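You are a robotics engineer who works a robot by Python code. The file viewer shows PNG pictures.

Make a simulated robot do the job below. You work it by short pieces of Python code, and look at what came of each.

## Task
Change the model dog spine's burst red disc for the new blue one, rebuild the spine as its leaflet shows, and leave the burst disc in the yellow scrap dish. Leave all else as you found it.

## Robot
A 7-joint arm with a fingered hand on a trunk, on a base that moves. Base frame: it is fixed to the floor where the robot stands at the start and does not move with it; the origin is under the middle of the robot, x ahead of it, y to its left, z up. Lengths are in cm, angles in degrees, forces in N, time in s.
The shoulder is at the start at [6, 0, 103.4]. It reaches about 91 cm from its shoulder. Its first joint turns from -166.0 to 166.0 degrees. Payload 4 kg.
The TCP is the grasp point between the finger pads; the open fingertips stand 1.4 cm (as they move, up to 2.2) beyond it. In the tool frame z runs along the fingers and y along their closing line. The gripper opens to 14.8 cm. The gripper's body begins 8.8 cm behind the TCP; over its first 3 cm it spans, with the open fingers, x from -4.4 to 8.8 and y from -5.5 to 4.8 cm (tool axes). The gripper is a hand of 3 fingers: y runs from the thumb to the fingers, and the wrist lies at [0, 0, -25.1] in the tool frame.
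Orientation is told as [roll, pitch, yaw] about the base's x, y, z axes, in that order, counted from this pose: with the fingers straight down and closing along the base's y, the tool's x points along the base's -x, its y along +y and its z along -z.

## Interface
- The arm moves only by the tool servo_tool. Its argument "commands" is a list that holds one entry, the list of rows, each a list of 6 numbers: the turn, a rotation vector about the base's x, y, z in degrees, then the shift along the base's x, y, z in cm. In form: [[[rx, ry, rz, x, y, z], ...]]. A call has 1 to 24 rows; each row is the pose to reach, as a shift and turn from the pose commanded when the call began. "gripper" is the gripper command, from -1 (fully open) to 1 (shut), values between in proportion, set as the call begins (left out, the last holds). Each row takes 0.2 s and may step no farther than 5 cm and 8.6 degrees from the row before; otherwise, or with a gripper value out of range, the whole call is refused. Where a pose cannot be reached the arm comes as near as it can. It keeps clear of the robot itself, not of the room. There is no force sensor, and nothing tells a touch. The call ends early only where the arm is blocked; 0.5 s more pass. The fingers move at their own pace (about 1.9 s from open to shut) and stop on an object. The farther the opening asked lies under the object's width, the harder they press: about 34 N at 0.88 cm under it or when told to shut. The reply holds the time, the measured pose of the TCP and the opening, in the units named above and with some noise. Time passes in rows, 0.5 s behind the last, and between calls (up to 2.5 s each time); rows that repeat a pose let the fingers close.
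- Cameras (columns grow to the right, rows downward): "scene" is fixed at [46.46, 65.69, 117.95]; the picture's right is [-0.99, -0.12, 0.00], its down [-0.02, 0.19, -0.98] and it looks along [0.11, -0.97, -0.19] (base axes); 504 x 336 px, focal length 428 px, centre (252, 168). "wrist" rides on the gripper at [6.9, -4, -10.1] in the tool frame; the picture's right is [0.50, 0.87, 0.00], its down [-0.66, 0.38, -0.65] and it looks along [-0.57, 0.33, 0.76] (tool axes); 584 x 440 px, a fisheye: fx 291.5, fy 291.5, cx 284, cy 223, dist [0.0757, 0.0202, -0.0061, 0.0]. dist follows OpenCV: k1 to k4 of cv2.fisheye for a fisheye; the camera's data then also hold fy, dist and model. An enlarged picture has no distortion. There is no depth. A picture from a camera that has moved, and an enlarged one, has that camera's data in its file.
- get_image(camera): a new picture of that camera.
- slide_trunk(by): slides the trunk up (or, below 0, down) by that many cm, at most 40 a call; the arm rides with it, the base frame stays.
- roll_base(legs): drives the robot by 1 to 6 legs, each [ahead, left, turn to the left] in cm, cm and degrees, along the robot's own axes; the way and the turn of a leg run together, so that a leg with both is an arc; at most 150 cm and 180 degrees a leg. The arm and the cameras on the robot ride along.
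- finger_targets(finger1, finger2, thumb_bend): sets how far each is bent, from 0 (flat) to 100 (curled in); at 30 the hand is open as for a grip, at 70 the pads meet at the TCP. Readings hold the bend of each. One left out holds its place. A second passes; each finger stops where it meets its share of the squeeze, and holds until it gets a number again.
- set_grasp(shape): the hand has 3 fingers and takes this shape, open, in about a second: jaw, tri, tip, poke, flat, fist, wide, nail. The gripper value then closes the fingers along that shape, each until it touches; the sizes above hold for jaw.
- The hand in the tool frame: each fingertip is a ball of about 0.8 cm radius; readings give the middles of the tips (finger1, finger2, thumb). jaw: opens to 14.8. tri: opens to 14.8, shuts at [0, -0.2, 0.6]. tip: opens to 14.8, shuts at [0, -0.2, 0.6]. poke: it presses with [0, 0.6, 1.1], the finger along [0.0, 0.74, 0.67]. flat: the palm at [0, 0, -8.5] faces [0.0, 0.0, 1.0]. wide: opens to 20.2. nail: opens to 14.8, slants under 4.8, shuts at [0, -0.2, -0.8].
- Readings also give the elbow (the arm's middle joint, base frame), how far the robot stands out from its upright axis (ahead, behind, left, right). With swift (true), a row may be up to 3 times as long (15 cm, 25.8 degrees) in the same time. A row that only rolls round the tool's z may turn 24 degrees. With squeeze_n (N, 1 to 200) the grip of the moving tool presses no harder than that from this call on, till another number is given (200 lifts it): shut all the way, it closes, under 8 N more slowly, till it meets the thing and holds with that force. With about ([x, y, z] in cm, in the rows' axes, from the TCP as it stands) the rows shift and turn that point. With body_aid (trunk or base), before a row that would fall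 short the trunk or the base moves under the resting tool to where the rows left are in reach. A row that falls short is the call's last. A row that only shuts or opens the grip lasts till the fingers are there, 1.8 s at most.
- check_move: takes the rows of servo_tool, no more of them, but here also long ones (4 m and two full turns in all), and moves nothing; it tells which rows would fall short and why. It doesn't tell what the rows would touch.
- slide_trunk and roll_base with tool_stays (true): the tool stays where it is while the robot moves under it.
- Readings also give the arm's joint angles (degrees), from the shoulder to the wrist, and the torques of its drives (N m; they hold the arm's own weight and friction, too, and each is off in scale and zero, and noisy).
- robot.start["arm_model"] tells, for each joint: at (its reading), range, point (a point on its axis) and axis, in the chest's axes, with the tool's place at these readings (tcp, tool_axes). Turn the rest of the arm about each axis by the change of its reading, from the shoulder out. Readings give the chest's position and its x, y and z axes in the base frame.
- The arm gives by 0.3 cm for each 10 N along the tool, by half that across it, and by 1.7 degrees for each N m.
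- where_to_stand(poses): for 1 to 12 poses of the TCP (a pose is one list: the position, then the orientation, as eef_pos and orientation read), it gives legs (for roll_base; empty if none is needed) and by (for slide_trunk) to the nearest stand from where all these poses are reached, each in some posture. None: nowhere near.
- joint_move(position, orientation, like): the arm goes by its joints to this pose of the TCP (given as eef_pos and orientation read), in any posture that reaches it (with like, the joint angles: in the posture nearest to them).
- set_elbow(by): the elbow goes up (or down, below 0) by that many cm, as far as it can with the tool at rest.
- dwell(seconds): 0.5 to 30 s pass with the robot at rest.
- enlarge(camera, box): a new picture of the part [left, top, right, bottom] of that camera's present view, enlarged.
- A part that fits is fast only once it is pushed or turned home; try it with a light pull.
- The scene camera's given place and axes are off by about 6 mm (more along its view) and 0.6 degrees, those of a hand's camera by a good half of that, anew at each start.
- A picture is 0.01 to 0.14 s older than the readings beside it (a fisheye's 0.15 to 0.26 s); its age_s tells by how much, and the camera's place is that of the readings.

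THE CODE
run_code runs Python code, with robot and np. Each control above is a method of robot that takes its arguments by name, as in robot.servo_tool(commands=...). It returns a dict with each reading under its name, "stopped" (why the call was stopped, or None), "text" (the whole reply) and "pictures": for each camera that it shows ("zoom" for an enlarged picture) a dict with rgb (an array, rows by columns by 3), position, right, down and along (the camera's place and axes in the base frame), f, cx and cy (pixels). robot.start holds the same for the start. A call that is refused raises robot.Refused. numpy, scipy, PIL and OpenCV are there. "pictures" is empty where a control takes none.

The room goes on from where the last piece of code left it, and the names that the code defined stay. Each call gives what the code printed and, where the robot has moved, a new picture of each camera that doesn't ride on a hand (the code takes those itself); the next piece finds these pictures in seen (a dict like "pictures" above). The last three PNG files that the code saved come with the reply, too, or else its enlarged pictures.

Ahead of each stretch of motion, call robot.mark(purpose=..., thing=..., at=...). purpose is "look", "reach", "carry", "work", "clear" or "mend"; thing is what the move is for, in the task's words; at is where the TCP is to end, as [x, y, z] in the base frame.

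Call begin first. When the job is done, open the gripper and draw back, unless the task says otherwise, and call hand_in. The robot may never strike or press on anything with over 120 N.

Request:
begin()

```text
The code runs in /workdir/runs/start0.
time_s: 0.0
eef_pos: [14.64, -28.36, 108.1]
orientation: [-0.1, 0.0, 0.0]
gripper_width: 14.81
shape: jaw
bend: [30.0, 30.0, 30.0]
fingertips: [[7.17, 4.12, 0.57], [-7.13, 4.04, 0.55], [-0.1, -8.19, 0.58]]
joint angles: [30.0, -13.8, -36.0, 114.1, -8.3, 77.2, -153.4]
joint torques: [0.47, -3.17, 1.29, -6.56, 0.0, -0.02, -0.03]
elbow: [0.48, 0.48, 136.73]
trunk travel left (down, up): [-46.9, 12.1]
robot x, y, heading: [0.02, -0.05, -0.1]
stands out: [26.1, 28.5, 34.6, 37.5]
chest position: [0.01, 0.01, 103.36]
chest axes: [[1.0, 0.0, 0.0001], [0.0, 1.0, 0.0], [-0.0001, 0.0, 1.0]]
at 0 s; pictures: scene
```

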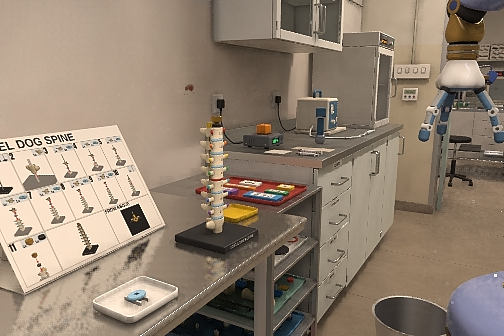

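```python
from PIL import Image
import cv2, json
print({k:(v if k not in('pictures','text') else None) for k,v in robot.start.items()})
def save(p,name,scale=1):
    im=Image.fromarray(p['rgb'])
    if scale!=1: im=im.resize((int(im.width*scale),int(im.height*scale)),Image.LANCZOS)
    im.save(name)
r=robot.enlarge(camera='scene',box=[0,120,170,300]); z1=r['pictures']['zoom']; save(z1,'z1.png'); print(z1['rgb'].shape)
r=robot.enlarge(camera='scene',box=[150,105,290,265]); z2=r['pictures']['zoom']; save(z2,'z2.png')
r=robot.get_image(camera='wrist'); w=r['pictures']['wrist']; save(w,'w.png')
print({k:v for k,v in w.items() if k!='rgb'})
print({k:v for k,v in z2.items() if k!='rgb'})
```

```text
{'stopped': None, 'text': None, 'time_s': 0.0, 'eef_pos': [14.64, -28.36, 108.1], 'orientation': [-0.1, 0.0, 0.0], 'gripper_width': 14.81, 'shape': 'jaw', 'bend': [30.0, 30.0, 30.0], 'fingertips': [[7.17, 4.12, 0.57], [-7.13, 4.04, 0.55], [-0.1, -8.19, 0.58]], 'joint angles': [30.0, -13.8, -36.0, 114.1, -8.3, 77.2, -153.4], 'joint torques': [0.47, -3.17, 1.29, -6.56, 0.0, -0.02, -0.03], 'elbow': [0.48, 0.48, 136.73], 'trunk travel left (down, up)': [-46.9, 12.1], 'robot x, y, heading': [0.02, -0.05, -0.1], 'stands out': [26.1, 28.5, 34.6, 37.5], 'chest position': [0.01, 0.01, 103.36], 'chest axes': [[1.0, 0.0, 0.0001], [0.0, 1.0, 0.0], [-0.0001, 0.0, 1.0]], 'pictures': None, 'arm_model': {'at': [30.04, -13.75, -35.98, 114.12, -8.25, 77.16, -153.4], 'range': [[-164.0, 164.0], [-84.0, 118.0], [-147.0, 147.0], [2.0, 147.0], [-164.0, 164.0], [-115.0, 115.0], [-172.0, 172.0]], 'point': [[6.0, 0.0, -16.17], [6.01, 0.0, 0.02], [3.93, 1.2, 9.83], [0.49, 0.71, 33.42], [4.9, -9.26, 34.65], [14.51, -28.44, 29.78], [14.51, -28.45, 22.78]], 'axis': [[-0.0001, 0.0, -1.0], [0.5006, 0.8657, 0.0],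 [-0.2057, 0.119, 0.9714], [0.8991, 0.4149, 0.1396], [0.4367, -0.8719, -0.2215], [0.8941, 0.4479, -0.0004], [0.0, -0.0009, -1.0]], 'slides': [False, False, False, False, False, False, False], 'tcp': [14.51, -28.46, 4.71], 'tool_axes': [[-1.0, -0.0002, 0.0], [-0.0002, 1.0, -0.0009], [0.0, -0.0009, -1.0]]}}
(336, 504, 3)
{'position': array([  7.55, -32.62, 118.17]), 'right': array([-0.4996,  0.8662, -0.0018]), 'down': array([0.6551, 0.3792, 0.6536]), 'along': array([ 0.5669,  0.3253, -0.7569]), 'f': 291.5, 'cx': 284.0, 'cy': 223.0, 'fy': 291.5, 'dist': array([ 0.0757,  0.0202, -0.0061,  0.    ]), 'model': 'fisheye', 'age_s': 0.204}
{'position': array([ 46.46,  65.69, 117.95]), 'right': array([-0.9933, -0.1152,  0.    ]), 'down': array([-0.0223,  0.1924, -0.9811]), 'along': array([ 0.113 , -0.9745, -0.1937]), 'f': 898.5, 'cx': 319.2, 'cy': 132.3, 'age_s': 0.026}
at 0 s; pictures: z1.png, z2.png, w.png
```

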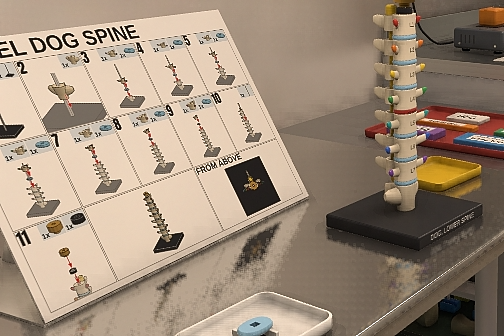

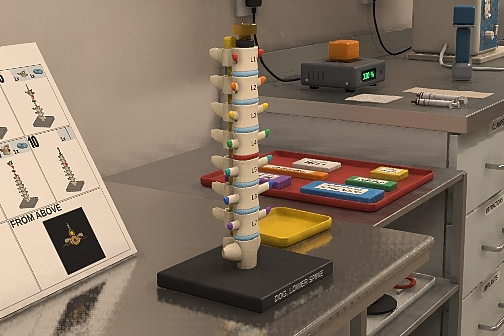

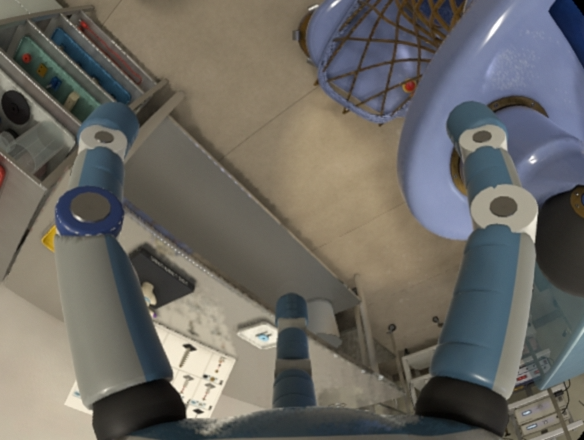

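```python
def zoom(cam,box,name,scale=2):
    r=robot.enlarge(camera=cam,box=box); z=r['pictures']['zoom']; save(z,name,scale); return z
za=zoom('scene',[0,125,84,210],'z1.png',2.5)
zb=zoom('scene',[60,125,150,210],'z2.png',2.5)
zc=zoom('scene',[0,200,100,295],'z3.png',2.5)
```

```text
at 0 s; pictures: z1.png, z2.png, z3.png
```

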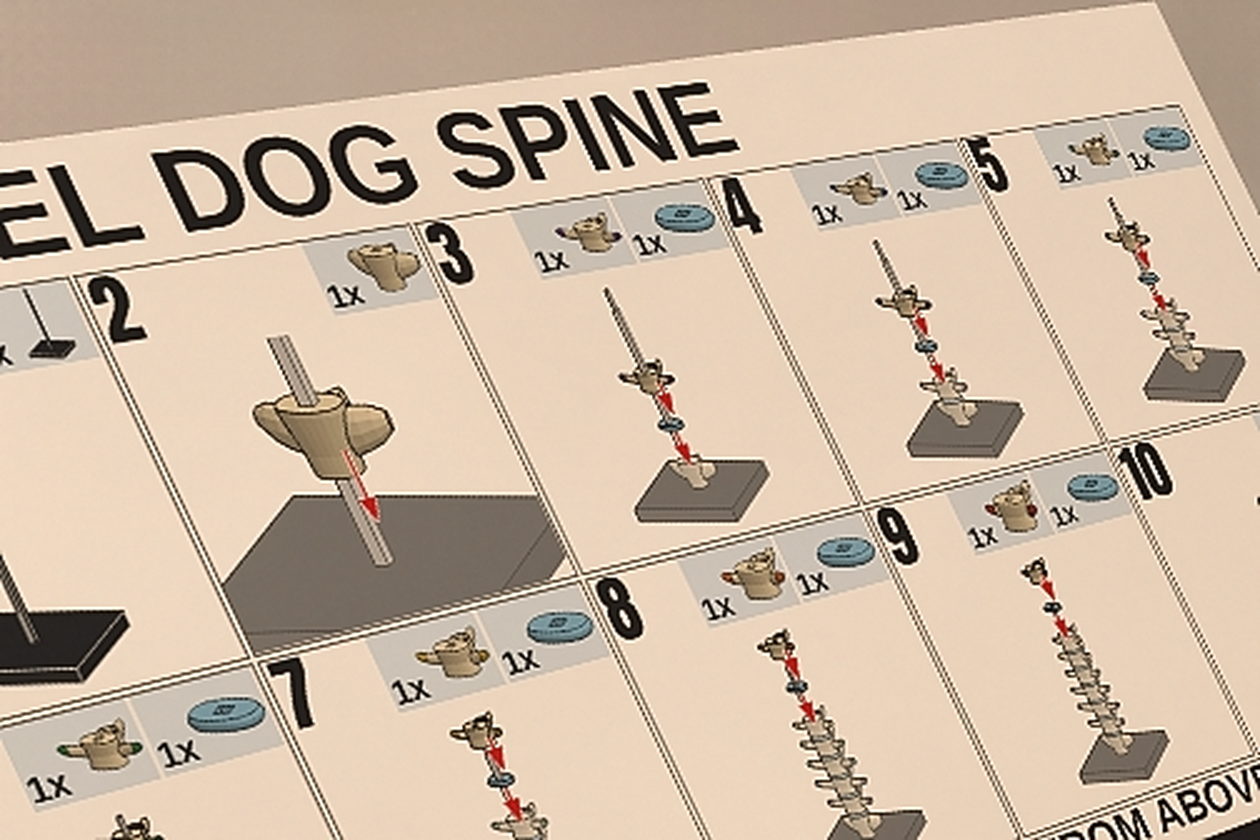

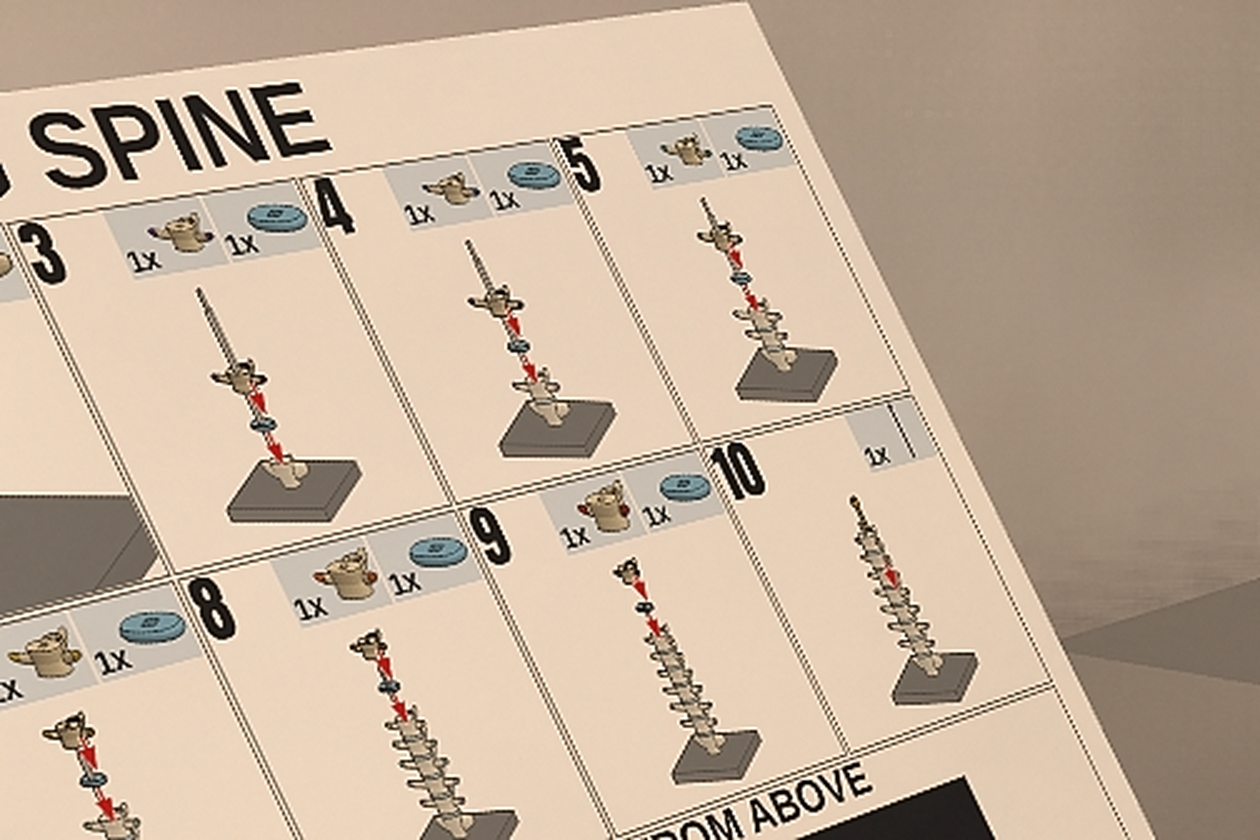

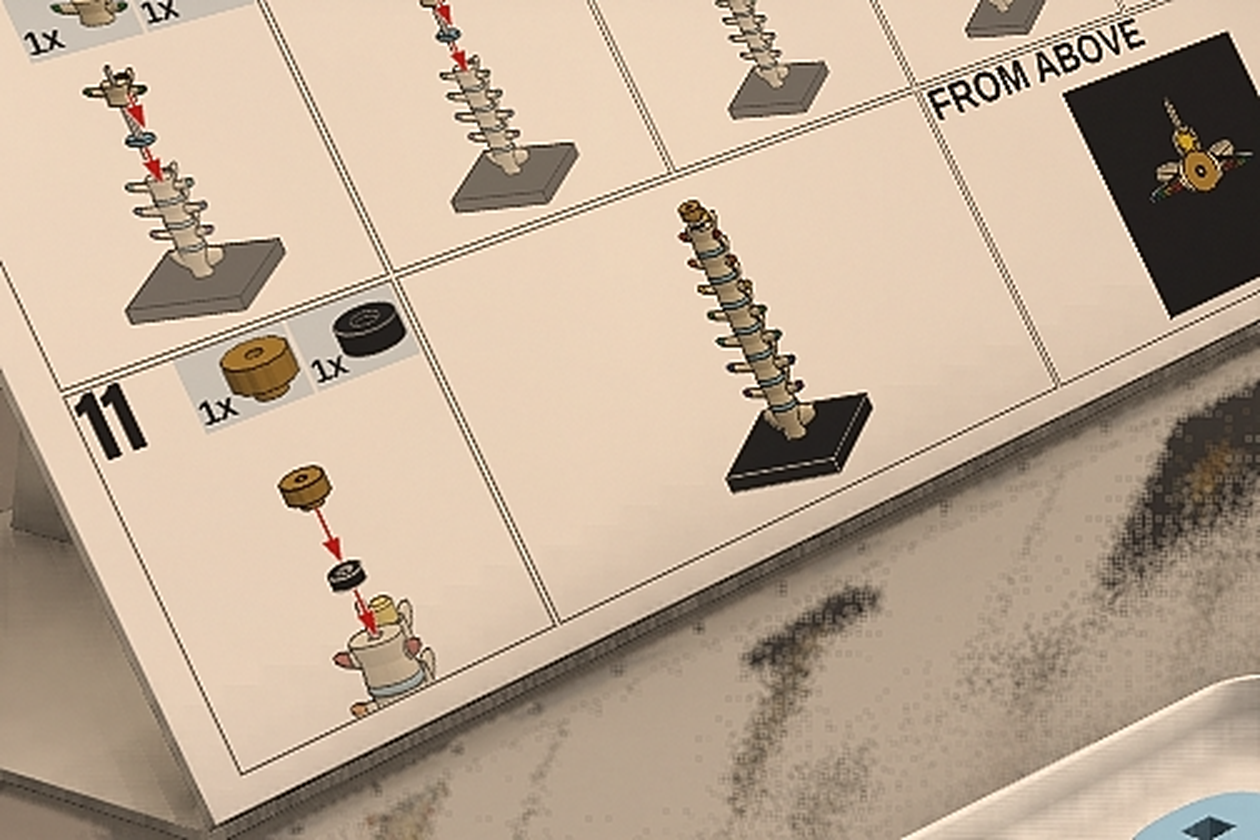

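```python
zd=zoom('scene',[175,112,259,188],'z1.png',2.5)
ze=zoom('scene',[175,175,265,255],'z2.png',2.5)
zf=zoom('scene',[85,185,169,260],'z3.png',2.5)
```

```text
at 0 s; pictures: z1.png, z2.png, z3.png
```

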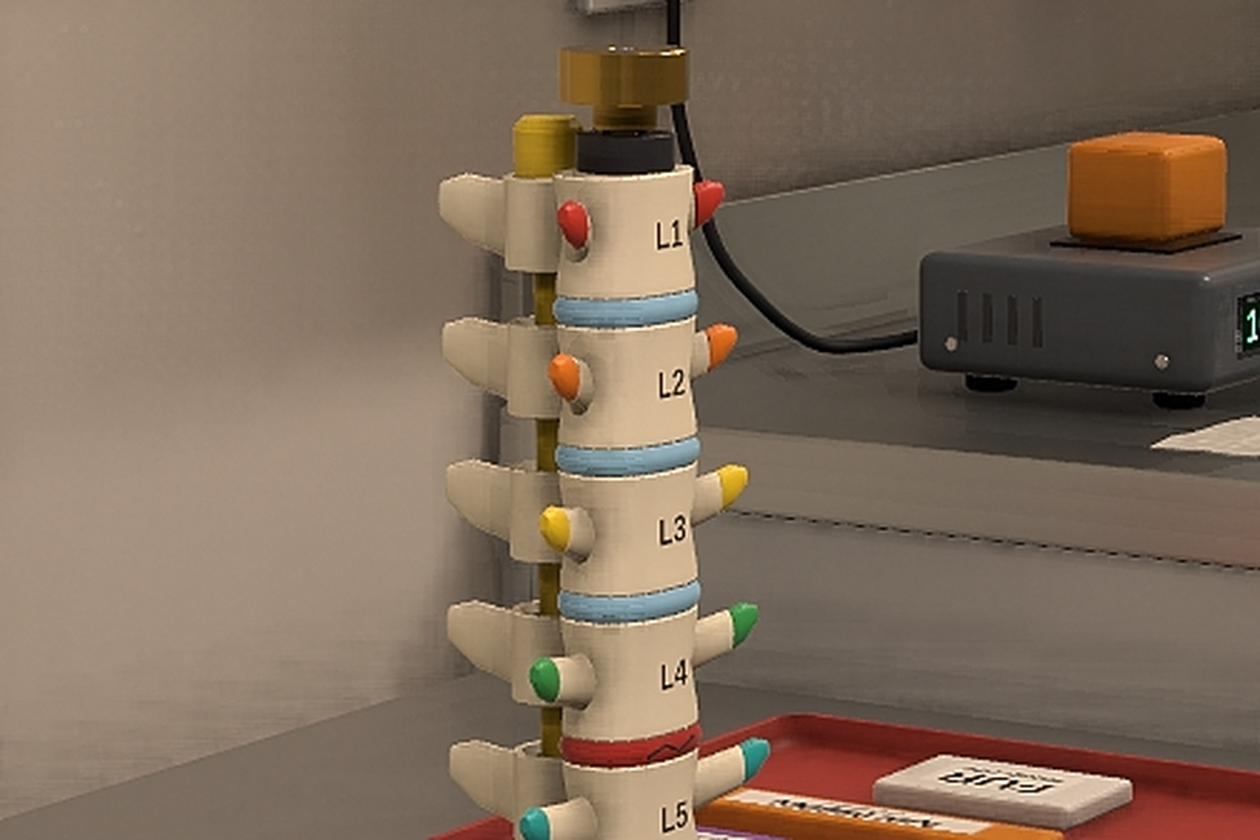

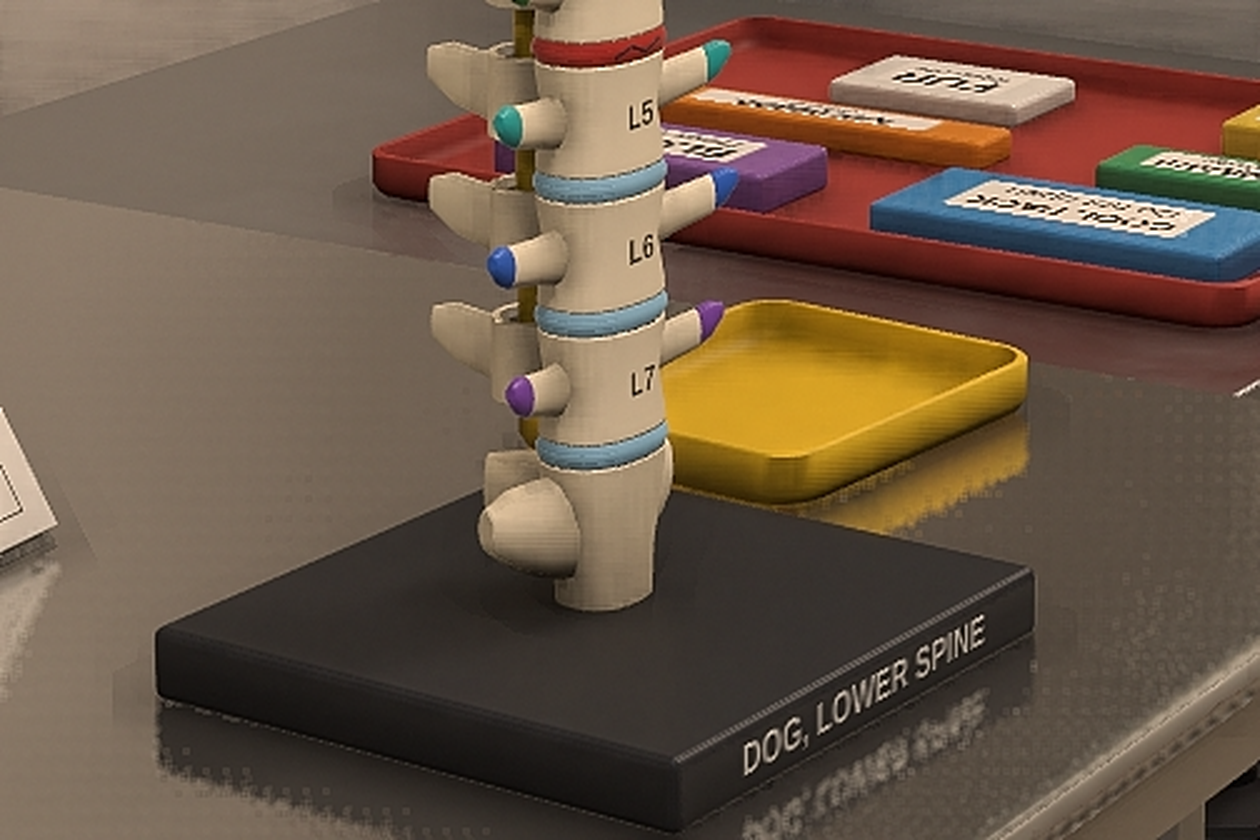

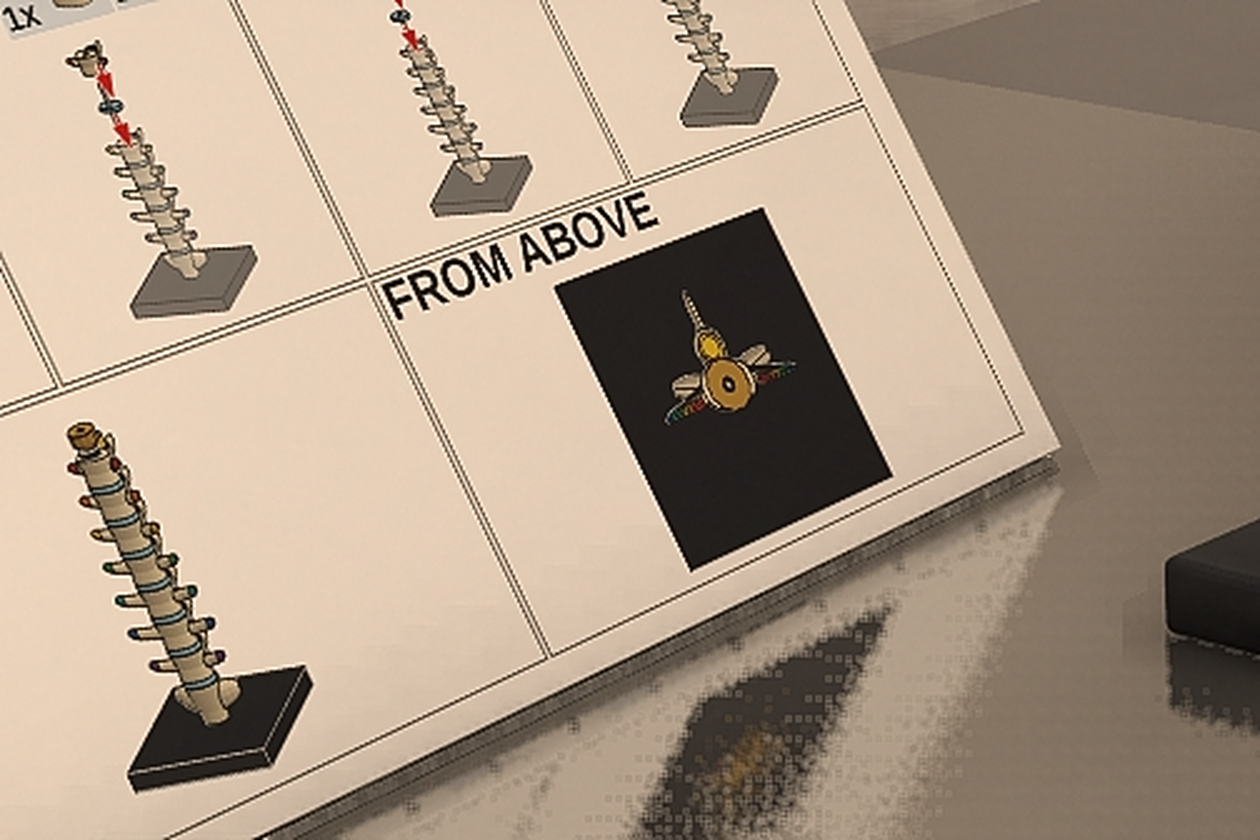

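```python
wa=zoom('wrist',[100,220,220,340],'z1.png',2)
wb=zoom('wrist',[220,295,300,375],'z2.png',2)
zg=zoom('scene',[88,268,184,332],'z3.png',2.5)
print({k:v for k,v in wa.items() if k!='rgb'},wa['rgb'].shape)
```

```text
{'position': array([  7.55, -32.62, 118.17]), 'right': array([-0.4996,  0.8662, -0.0018]), 'down': array([0.6551, 0.3792, 0.6536]), 'along': array([ 0.5669,  0.3253, -0.7569]), 'f': 1138.6, 'cx': 837.1, 'cy': 32.1, 'age_s': 0.204} (584, 584, 3)
at 0 s; pictures: z1.png, z2.png, z3.png
```

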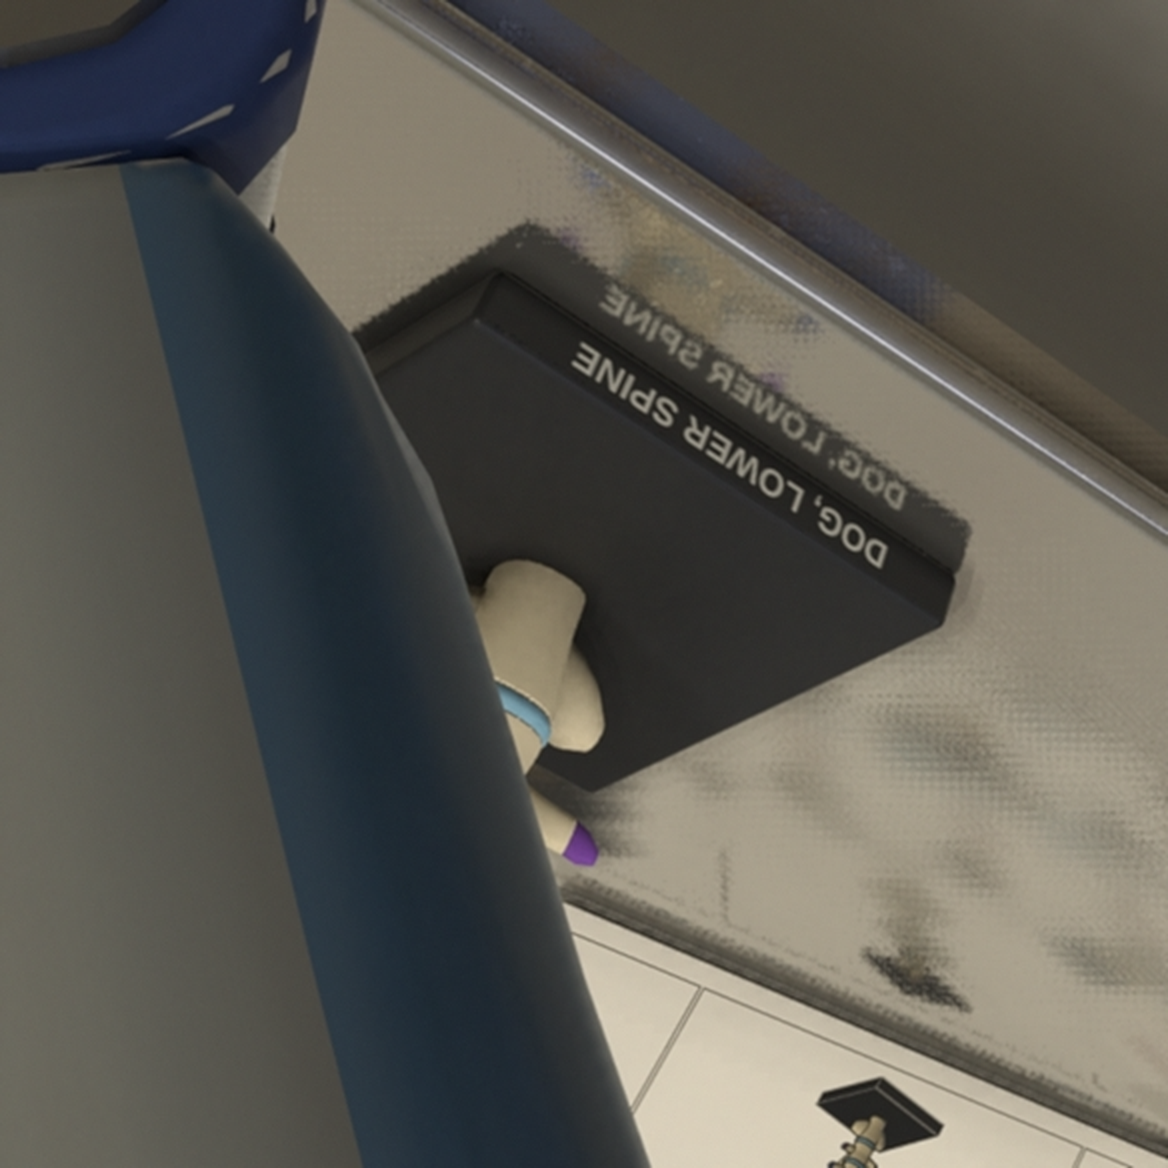

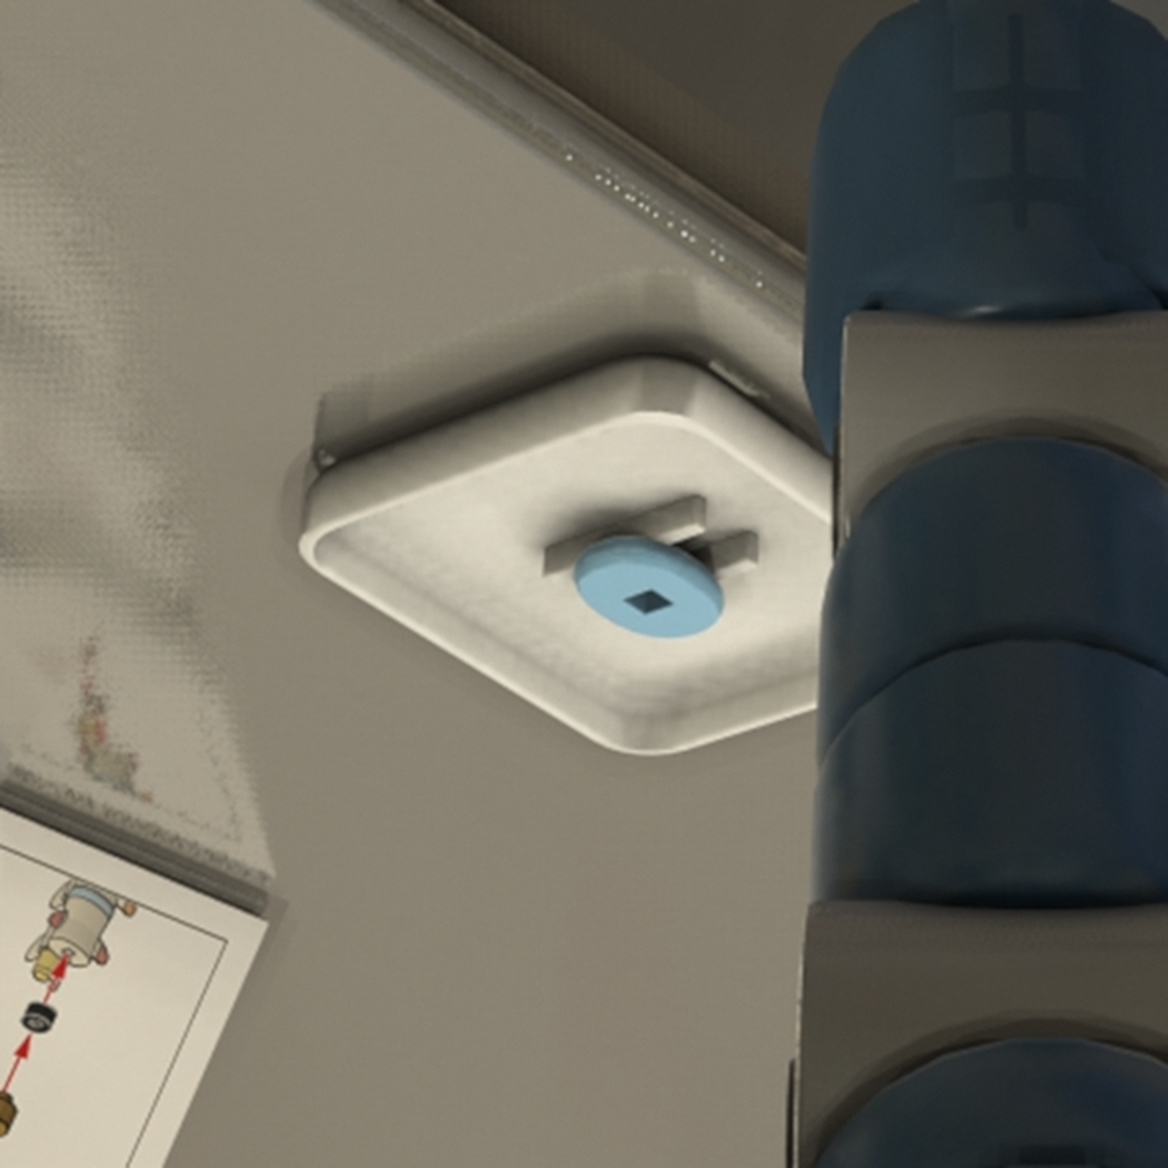

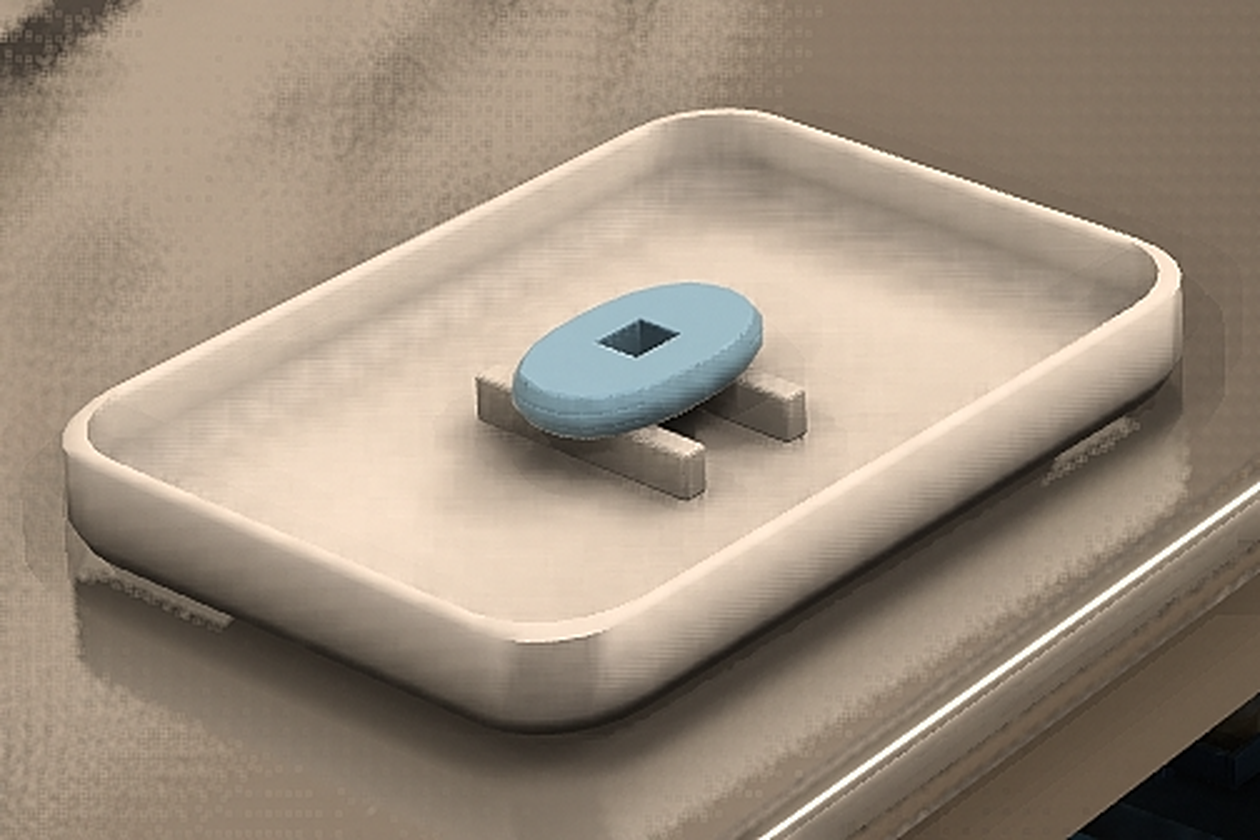

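```python
np.set_printoptions(precision=2,suppress=True,linewidth=150)
def ray(p,u,v,s=1):
    u=(u+0.5)/s-0.5 if s!=1 else u; v=(v+0.5)/s-0.5 if s!=1 else v
    if p.get('model')=='fisheye':
        K=np.array([[p['f'],0,p['cx']],[0,p['fy'],p['cy']],[0,0,1.]])
        xy=cv2.fisheye.undistortPoints(np.array([[[u,v]]],float),K,np.array(p['dist'],float))[0,0]
    else: xy=np.array([(u-p['cx'])/p['f'],(v-p['cy'])/p['f']])
    d=xy[0]*np.array(p['right'])+xy[1]*np.array(p['down'])+np.array(p['along'])
    return np.array(p['position'],float),d/np.linalg.norm(d)
def tri(*rays):
    A=np.zeros((3,3));b=np.zeros(3)
    for o,d in rays:
        M=np.eye(3)-np.outer(d,d);A+=M;b+=M@o
    x=np.linalg.solve(A,b)
    return x,np.array([np.linalg.norm(np.cross(x-o,d)) for o,d in rays])
def atz(r,z): o,d=r; return o+d*(z-o[2])/d[2]
def proj(p,X,s=1):
    q=np.array(X,float)-p['position']; c=np.array([q@p['right'],q@p['down'],q@p['along']])
    if p.get('model')=='fisheye':
        rr=np.hypot(c[0],c[1]); th=np.arctan2(rr,c[2]); k=p['dist']
        td=th*(1+k[0]*th**2+k[1]*th**4+k[2]*th**6+k[3]*th**8)
        uv=np.array([p['f']*td*c[0]/rr+p['cx'],p['fy']*td*c[1]/rr+p['cy']])
    else: uv=np.array([p['f']*c[0]/c[2]+p['cx'],p['f']*c[1]/c[2]+p['cy']])
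    return (uv+0.5)*s-0.5
print('disc hole',tri(ray(zg,639,338,2.5),ray(wb,648,601,2)))
print('stand near-left top',tri(ray(ze,680,762,2.5),ray(wa,943,622,2)))
print('stand near-right top',tri(ray(ze,1033,570,2.5),ray(wa,478,320,2)))
print('stand far-left top',tri(ray(ze,157,630,2.5),ray(wa,592,792,2)))
print('stand near-left bot',tri(ray(ze,680,830,2.5),ray(wa,955,572,2)))
print('stand near-right bot',tri(ray(ze,1033,630,2.5),ray(wa,498,272,2)))
print('L7 tip',tri(ray(ze,518,397,2.5),ray(wa,585,848,2)))
```

```text
disc hole (array([74.33, -0.78, 81.47]), array([0.39, 0.39]))
stand near-left top (array([ 62.87, -24.02,  81.43]), array([0.35, 0.35]))
stand near-right top (array([ 56.65, -37.42,  81.4 ]), array([0.28, 0.28]))
stand far-left top (array([ 76.3 , -30.35,  81.49]), array([0.39, 0.39]))
stand near-left bot (array([ 62.88, -24.1 ,  79.82]), array([0.38, 0.38]))
stand near-right bot (array([ 56.66, -37.54,  79.84]), array([0.27, 0.27]))
L7 tip (array([ 67.7 , -30.27,  87.52]), array([0.3, 0.3]))
at 0 s; pictures: none, as the robot has not moved
```

```python
sc=robot.start['pictures']['scene']; save(sc,'z1.png',3)
ZT=79.7
print('yellow dish rim',[atz(ray(ze,u,v,2.5),ZT+1.5) for u,v in [(780,460),(1028,360),(765,300)]])
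print('white dish rim',[atz(ray(zg,u,v,2.5),ZT+1.5) for u,v in [(555,645),(1182,275),(730,108),(62,440)]])
# rod axis
C=np.array([66.5,-33.9])
def onaxis(r,C=C):
    o,d=r; t=((C-o[:2])@d[:2])/(d[:2]@d[:2]); return o+t*d
for n,(u,v) in dict(nuttop=(624,47),nutbot=(624,103),spacertop=(625,131),L1top=(624,170),L1bot=(626,294),L2top=(626,322),L2bot=(627,441),L3top=(627,469),L3bot=(628,586),L4top=(628,614),L4bot=(629,730),L5top=(629,757)).items():
    print(n,onaxis(ray(zd,u,v,2.5)))
print('px per cm',zd['f']*2.5/((np.r_[C,100]-zd['position'])@zd['along']))
print(onaxis(ray(ze,603,595,2.5)))
```

```text
yellow dish rim [array([ 64.43, -46.55,  81.2 ]), array([ 58.87, -56.41,  81.2 ]), array([ 67.27, -61.67,  81.2 ])]
white dish rim [array([73.08,  5.67, 81.2 ]), array([68.19, -4.56, 81.2 ]), array([76.34, -8.91, 81.2 ]), array([81.46,  1.6 , 81.2 ])]
nuttop [ 66.45 -33.91 110.4 ]
nutbot [ 66.47 -33.91 109.21]
spacertop [ 66.46 -33.91 108.62]
L1top [ 66.49 -33.9  107.78]
L1bot [ 66.49 -33.9  105.11]
L2top [ 66.5 -33.9 104.5]
L2bot [ 66.52 -33.9  101.91]
L3top [ 66.53 -33.89 101.29]
L3bot [ 66.55 -33.89  98.71]
L4top [ 66.56 -33.89  98.09]
L4bot [ 66.58 -33.88  95.5 ]
L5top [ 66.59 -33.88  94.89]
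px per cm 46.00557495343261
[ 66.67 -33.87  81.86]
at 0 s; pictures: z1.png
```

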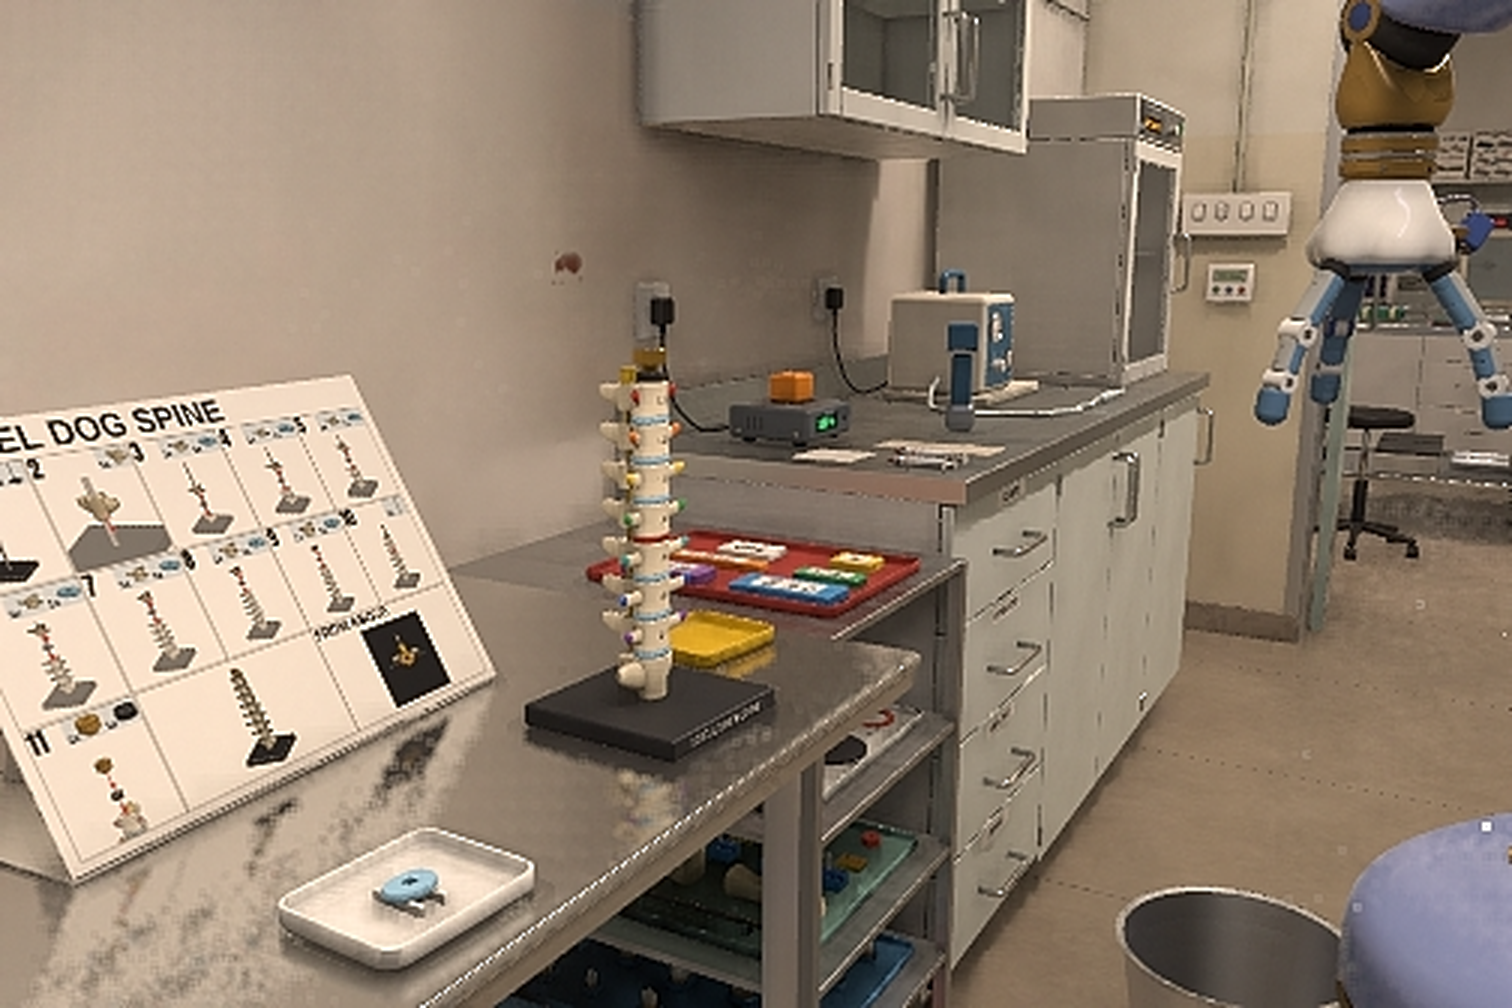

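```python
zh=zoom('scene',[400,40,504,150],'z1.png',2.5)
zi=zoom('scene',[0,125,56,181],'z2.png',3)
zj=zoom('scene',[188,110,244,150],'z3.png',2.5)
U=np.array([0.907,-0.421,0]);V=np.array([0.421,0.907,0]);C3=np.array([66.5,-33.9,0])
def uvz(X): X=np.array(X)-C3; return np.array([X@U,X@V,X[2]])
for n,(u,v) in dict(front1=(425,1000),front2=(700,800),corner=(915,655),rightedge=(700,620),rightedge2=(450,575),leafL=(75,882),leafR=(495,680)).items():
    print(n,uvz(atz(ray(sc,u,v,3),ZT)))
for u,v in [(598,343),(634,358),(680,334),(641,319)]: print('hole',uvz(atz(ray(zg,u,v,2.5),81.47)))
pts=[(514,377),(530,392),(570,402),(620,393),(680,372),(740,338),(760,312),(745,293),(700,283),(650,288),(600,305),(550,333),(522,358)]
P=np.array([uvz(atz(ray(zg,u,v,2.5),81.47))[:2] for u,v in pts]); print(cv2.fitEllipse(P.astype(np.float32)))
print({k:v for k,v in zh.items() if k!='rgb'},zh['rgb'].shape)
```

```text
front1 [-13.68  39.27  79.7 ]
front2 [-11.98  11.16  79.7 ]
corner [-10.98 -27.44  79.7 ]
rightedge [ 13.46 -26.55  79.7 ]
rightedge2 [ 49.93 -26.78  79.7 ]
leafL [14.19 41.4  79.7 ]
leafR [18.5  -0.71 79.7 ]
hole [-5.78 33.31 81.47]
hole [-6.5  33.36 81.47]
hole [-6.53 32.56 81.47]
hole [-5.76 32.53 81.47]
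((-6.165527820587158, 32.96989440917969), (2.4256486892700195, 3.6196861267089844), 177.9066619873047)
{'position': array([ 46.46,  65.69, 117.95]), 'right': array([-0.99, -0.12,  0.  ]), 'down': array([-0.02,  0.19, -0.98]), 'along': array([ 0.11, -0.97, -0.19]), 'f': 1306.9, 'cx': -265.7, 'cy': 391.0, 'age_s': 0.026} (336, 504, 3)
at 0 s; pictures: z1.png, z2.png, z3.png
```

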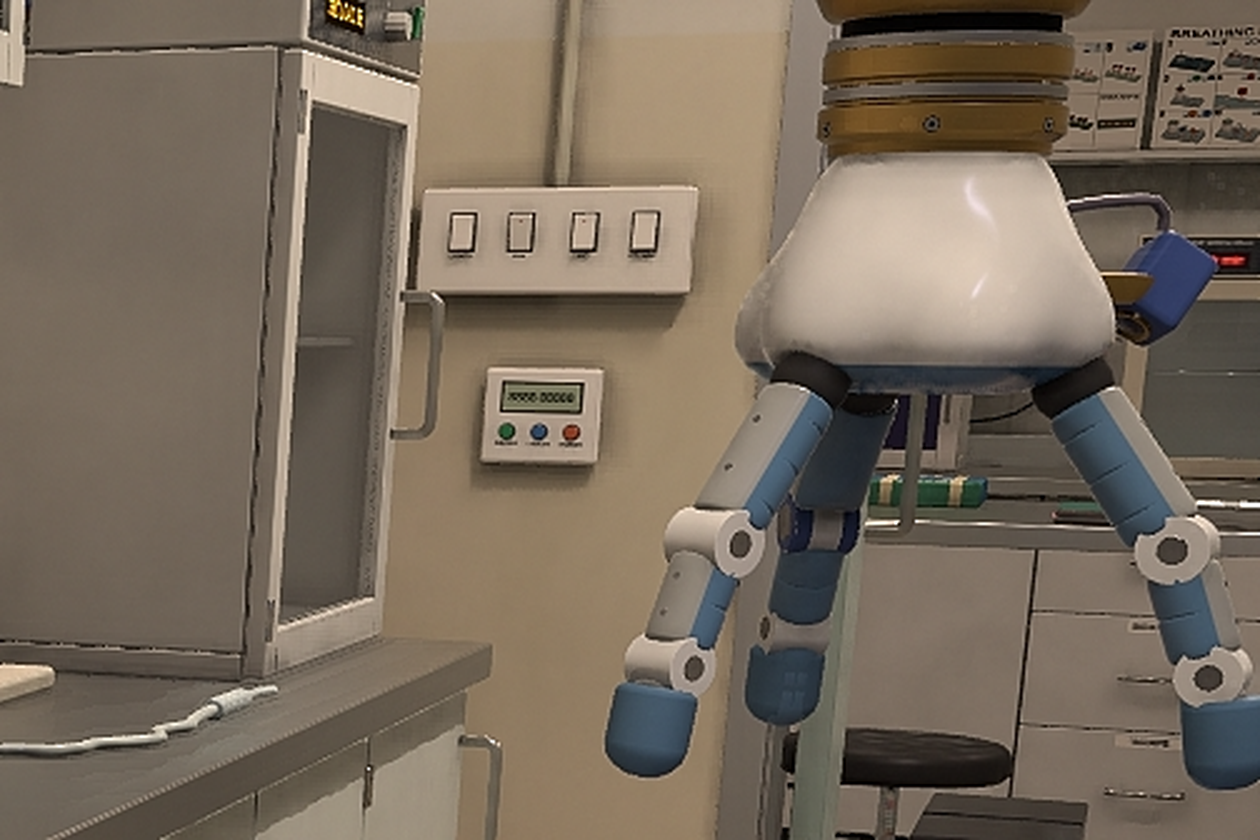

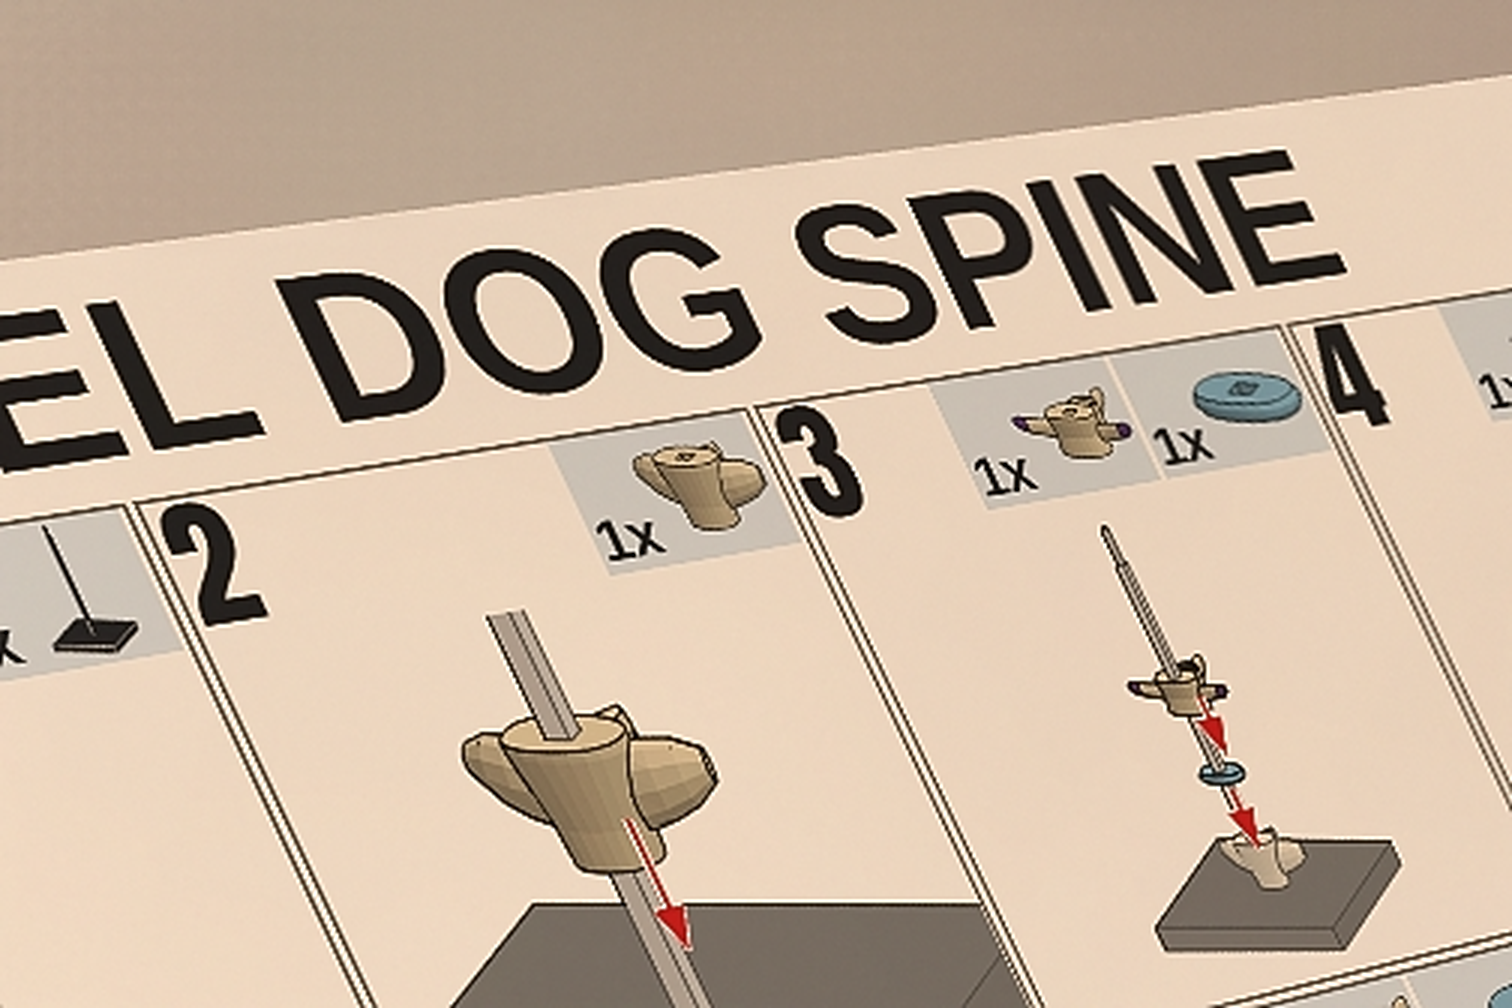

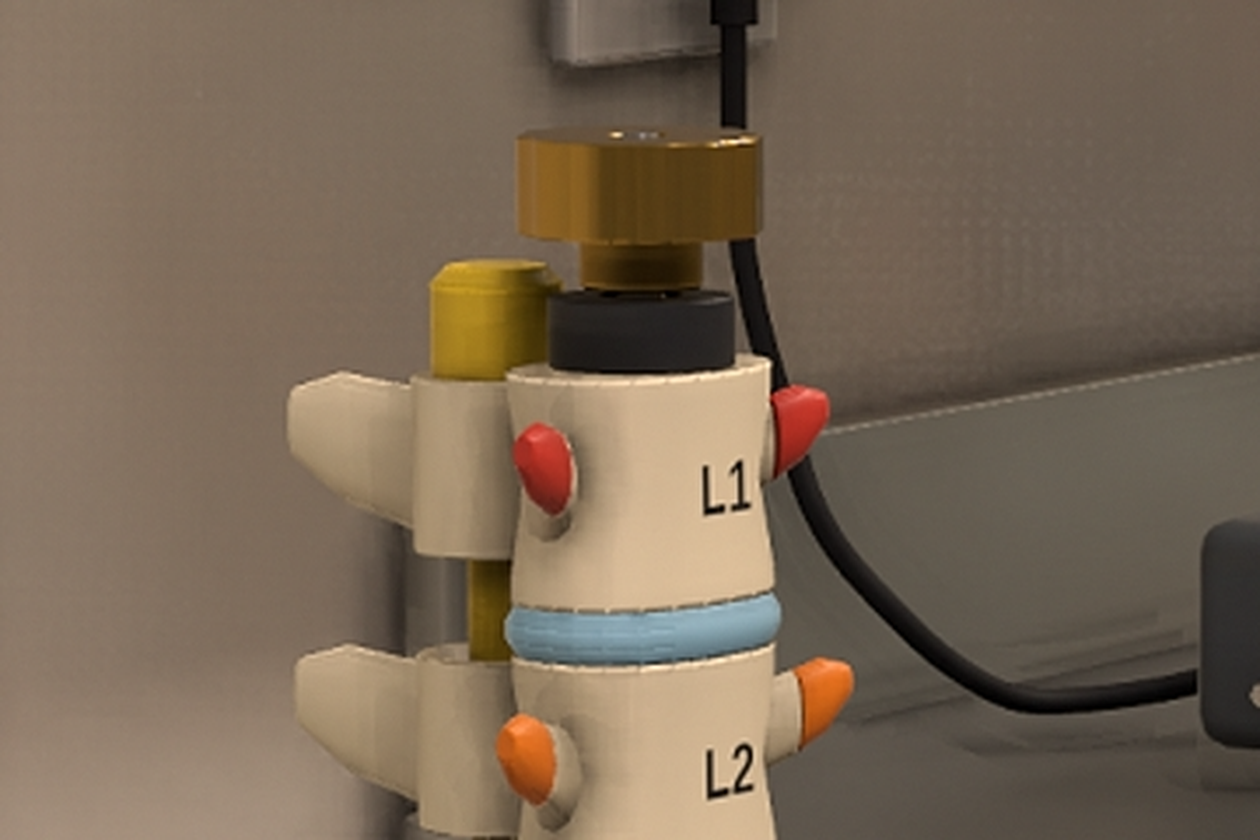

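```python
from scipy.spatial.transform import Rotation as Rot, Slerp
from scipy.optimize import least_squares
R0=np.diag([-1.,1,-1])
def ori2R(o): return Rot.from_euler('xyz',o,degrees=True).as_matrix()@R0
def R2ori(R): return Rot.from_matrix(R@R0.T).as_euler('xyz',degrees=True)
rs=[robot.get_image(camera='wrist') for i in range(6)]
print(rs[0].keys())
for r in rs: print(r.get('eef_pos'),r.get('orientation'),r['pictures']['wrist']['position'],r.get('time_s'),r.get('fingertips'))
AM=robot.start['arm_model']
def fk(q):
    R=np.eye(3);t=np.zeros(3);pts=[]
    for i in range(7):
        a=np.array(AM['axis'][i]);a/=np.linalg.norm(a);p=np.array(AM['point'][i]);pts.append(R@p+t)
        Ri=Rot.from_rotvec(a*np.radians(q[i]-AM['at'][i])).as_matrix()
        t=t+R@(p-Ri@p);R=R@Ri
    return R@np.array(AM['tcp'])+t,R@np.array(AM['tool_axes']).T,pts
lo=np.array(AM['range'])[:,0];hi=np.array(AM['range'])[:,1]
def ik(p,R,q0):
    def f(q):
        pp,RR,_=fk(q); return np.r_[pp-p,20*Rot.from_matrix(RR@R.T).as_rotvec(),0.002*(q-q0),0.004*q[2]]
    s=least_squares(f,np.clip(q0,lo+1,hi-1),bounds=(lo,hi)); return s.x,np.linalg.norm(s.fun[:6])
def Rt(az,th):  # table frame: tool y points to azimuth az (from +u, ccw), wrist leans by th toward the thumb side
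    a=np.radians(az);t=np.radians(th);e=np.array([np.cos(a),np.sin(a),0]);k=np.array([0,0,1.])
    z=np.sin(t)*e-np.cos(t)*k;y=np.cos(t)*e+np.sin(t)*k
    return np.c_[np.cross(y,z),y,z]
for H in (103.4,111):
  print('H',H)
  for n,p,az,th in [('nut',(0,0,111),0,0),('nutup',(0,0,116),0,0),('cord',(2,0,109),0,50),('cordup',(2,0,134),0,50),('L4',(0,0,97),45,27),('L4',(0,0,97),-45,27),('park',(-8,15,82),0,27),('white',(-6,33,82),0,0),('yellow',(8,-19,82),0,0),('lay',(10,12,81),0,-40),('lay2',(8,12,81),-90,-40),('lay3',(8,32,81),90,-40),('lay4',(-9,11,81),180,-40)]:
    q,e=ik(np.array(p)-np.array([-52,6,H]),Rt(az,th),np.array([0,20,0,80,0,70,0.])); print(n,q.round(0),round(e,2))
```

```text
dict_keys(['stopped', 'text', 'taken', 'pictures'])
None None [  7.55 -32.62 118.17] None None
None None [  7.55 -32.62 118.17] None None
None None [  7.55 -32.62 118.17] None None
None None [  7.55 -32.62 118.17] None None
None None [  7.55 -32.62 118.17] None None
None None [  7.55 -32.62 118.17] None None
H 103.4
nut [ 7. 18. -1. 75.  0. 87. -8.] 0.0
nutup [ 7. 19. -1. 64.  0. 96. -8.] 0.0
cord [  4.  -8.  -7. 126.  33.  15. -40.] 0.01
cordup [  8.  -7.  -3.  80.  10.  58. -13.] 0.0
L4 [ 22.  15.   2. 111.  33.  48. -86.] 0.0
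L4 [ -6.  11.  -4. 116. -31.  39.  70.] 0.0
park [   5.   21.   26.  143. -116.   19.  131.] 0.02
white [-34.  37.   0.  99.  -0.  44.  34.] 0.0
yellow [ 25.  55.  -0.  65.   0.  60. -25.] 0.0
lay [ -5.  85.  -0.  13.   4. 114.   5.] 4.16
lay2 [11. 54.  1. 81. 45. 63. 52.] 0.0
lay3 [-39.  86.  -4.  13. -28. 103. -54.] 1.38
lay4 [  -2.   24.   13.  147. -148.   28.  -20.] 2.97
H 111
nut [ 7. 19. -1. 88.  0. 74. -8.] 0.0
nutup [ 7. 18. -1. 80.  0. 82. -8.] 0.0
cord [  10.   -0.   -1.  134.  107.    9. -114.] 0.03
cordup [  7. -11.  -4.  98.  11.  44. -16.] 0.0
L4 [ 26.  22.   7. 116.  38.  37. -95.] 0.0
L4 [-11.  19. -10. 121. -39.  27.  81.] 0.01
park [-21.  35.  -3. 141.  18. -23.   1.] 0.0
white [-35.  46.  -1.  99.   1.  35.  33.] 0.0
yellow [ 25.  62.   0.  65.  -0.  53. -25.] 0.0
lay [ -5.  91.  -0.  13.   4. 107.   5.] 4.5
lay2 [12. 63.  2. 78. 46. 58. 47.] 0.0
lay3 [-39.  92.  -4.  13. -27.  96. -51.] 1.84
lay4 [  -2.   45.   11.  147. -162.   51.   -8.] 1.49
at 0 s; pictures: none, as the robot has not moved
```

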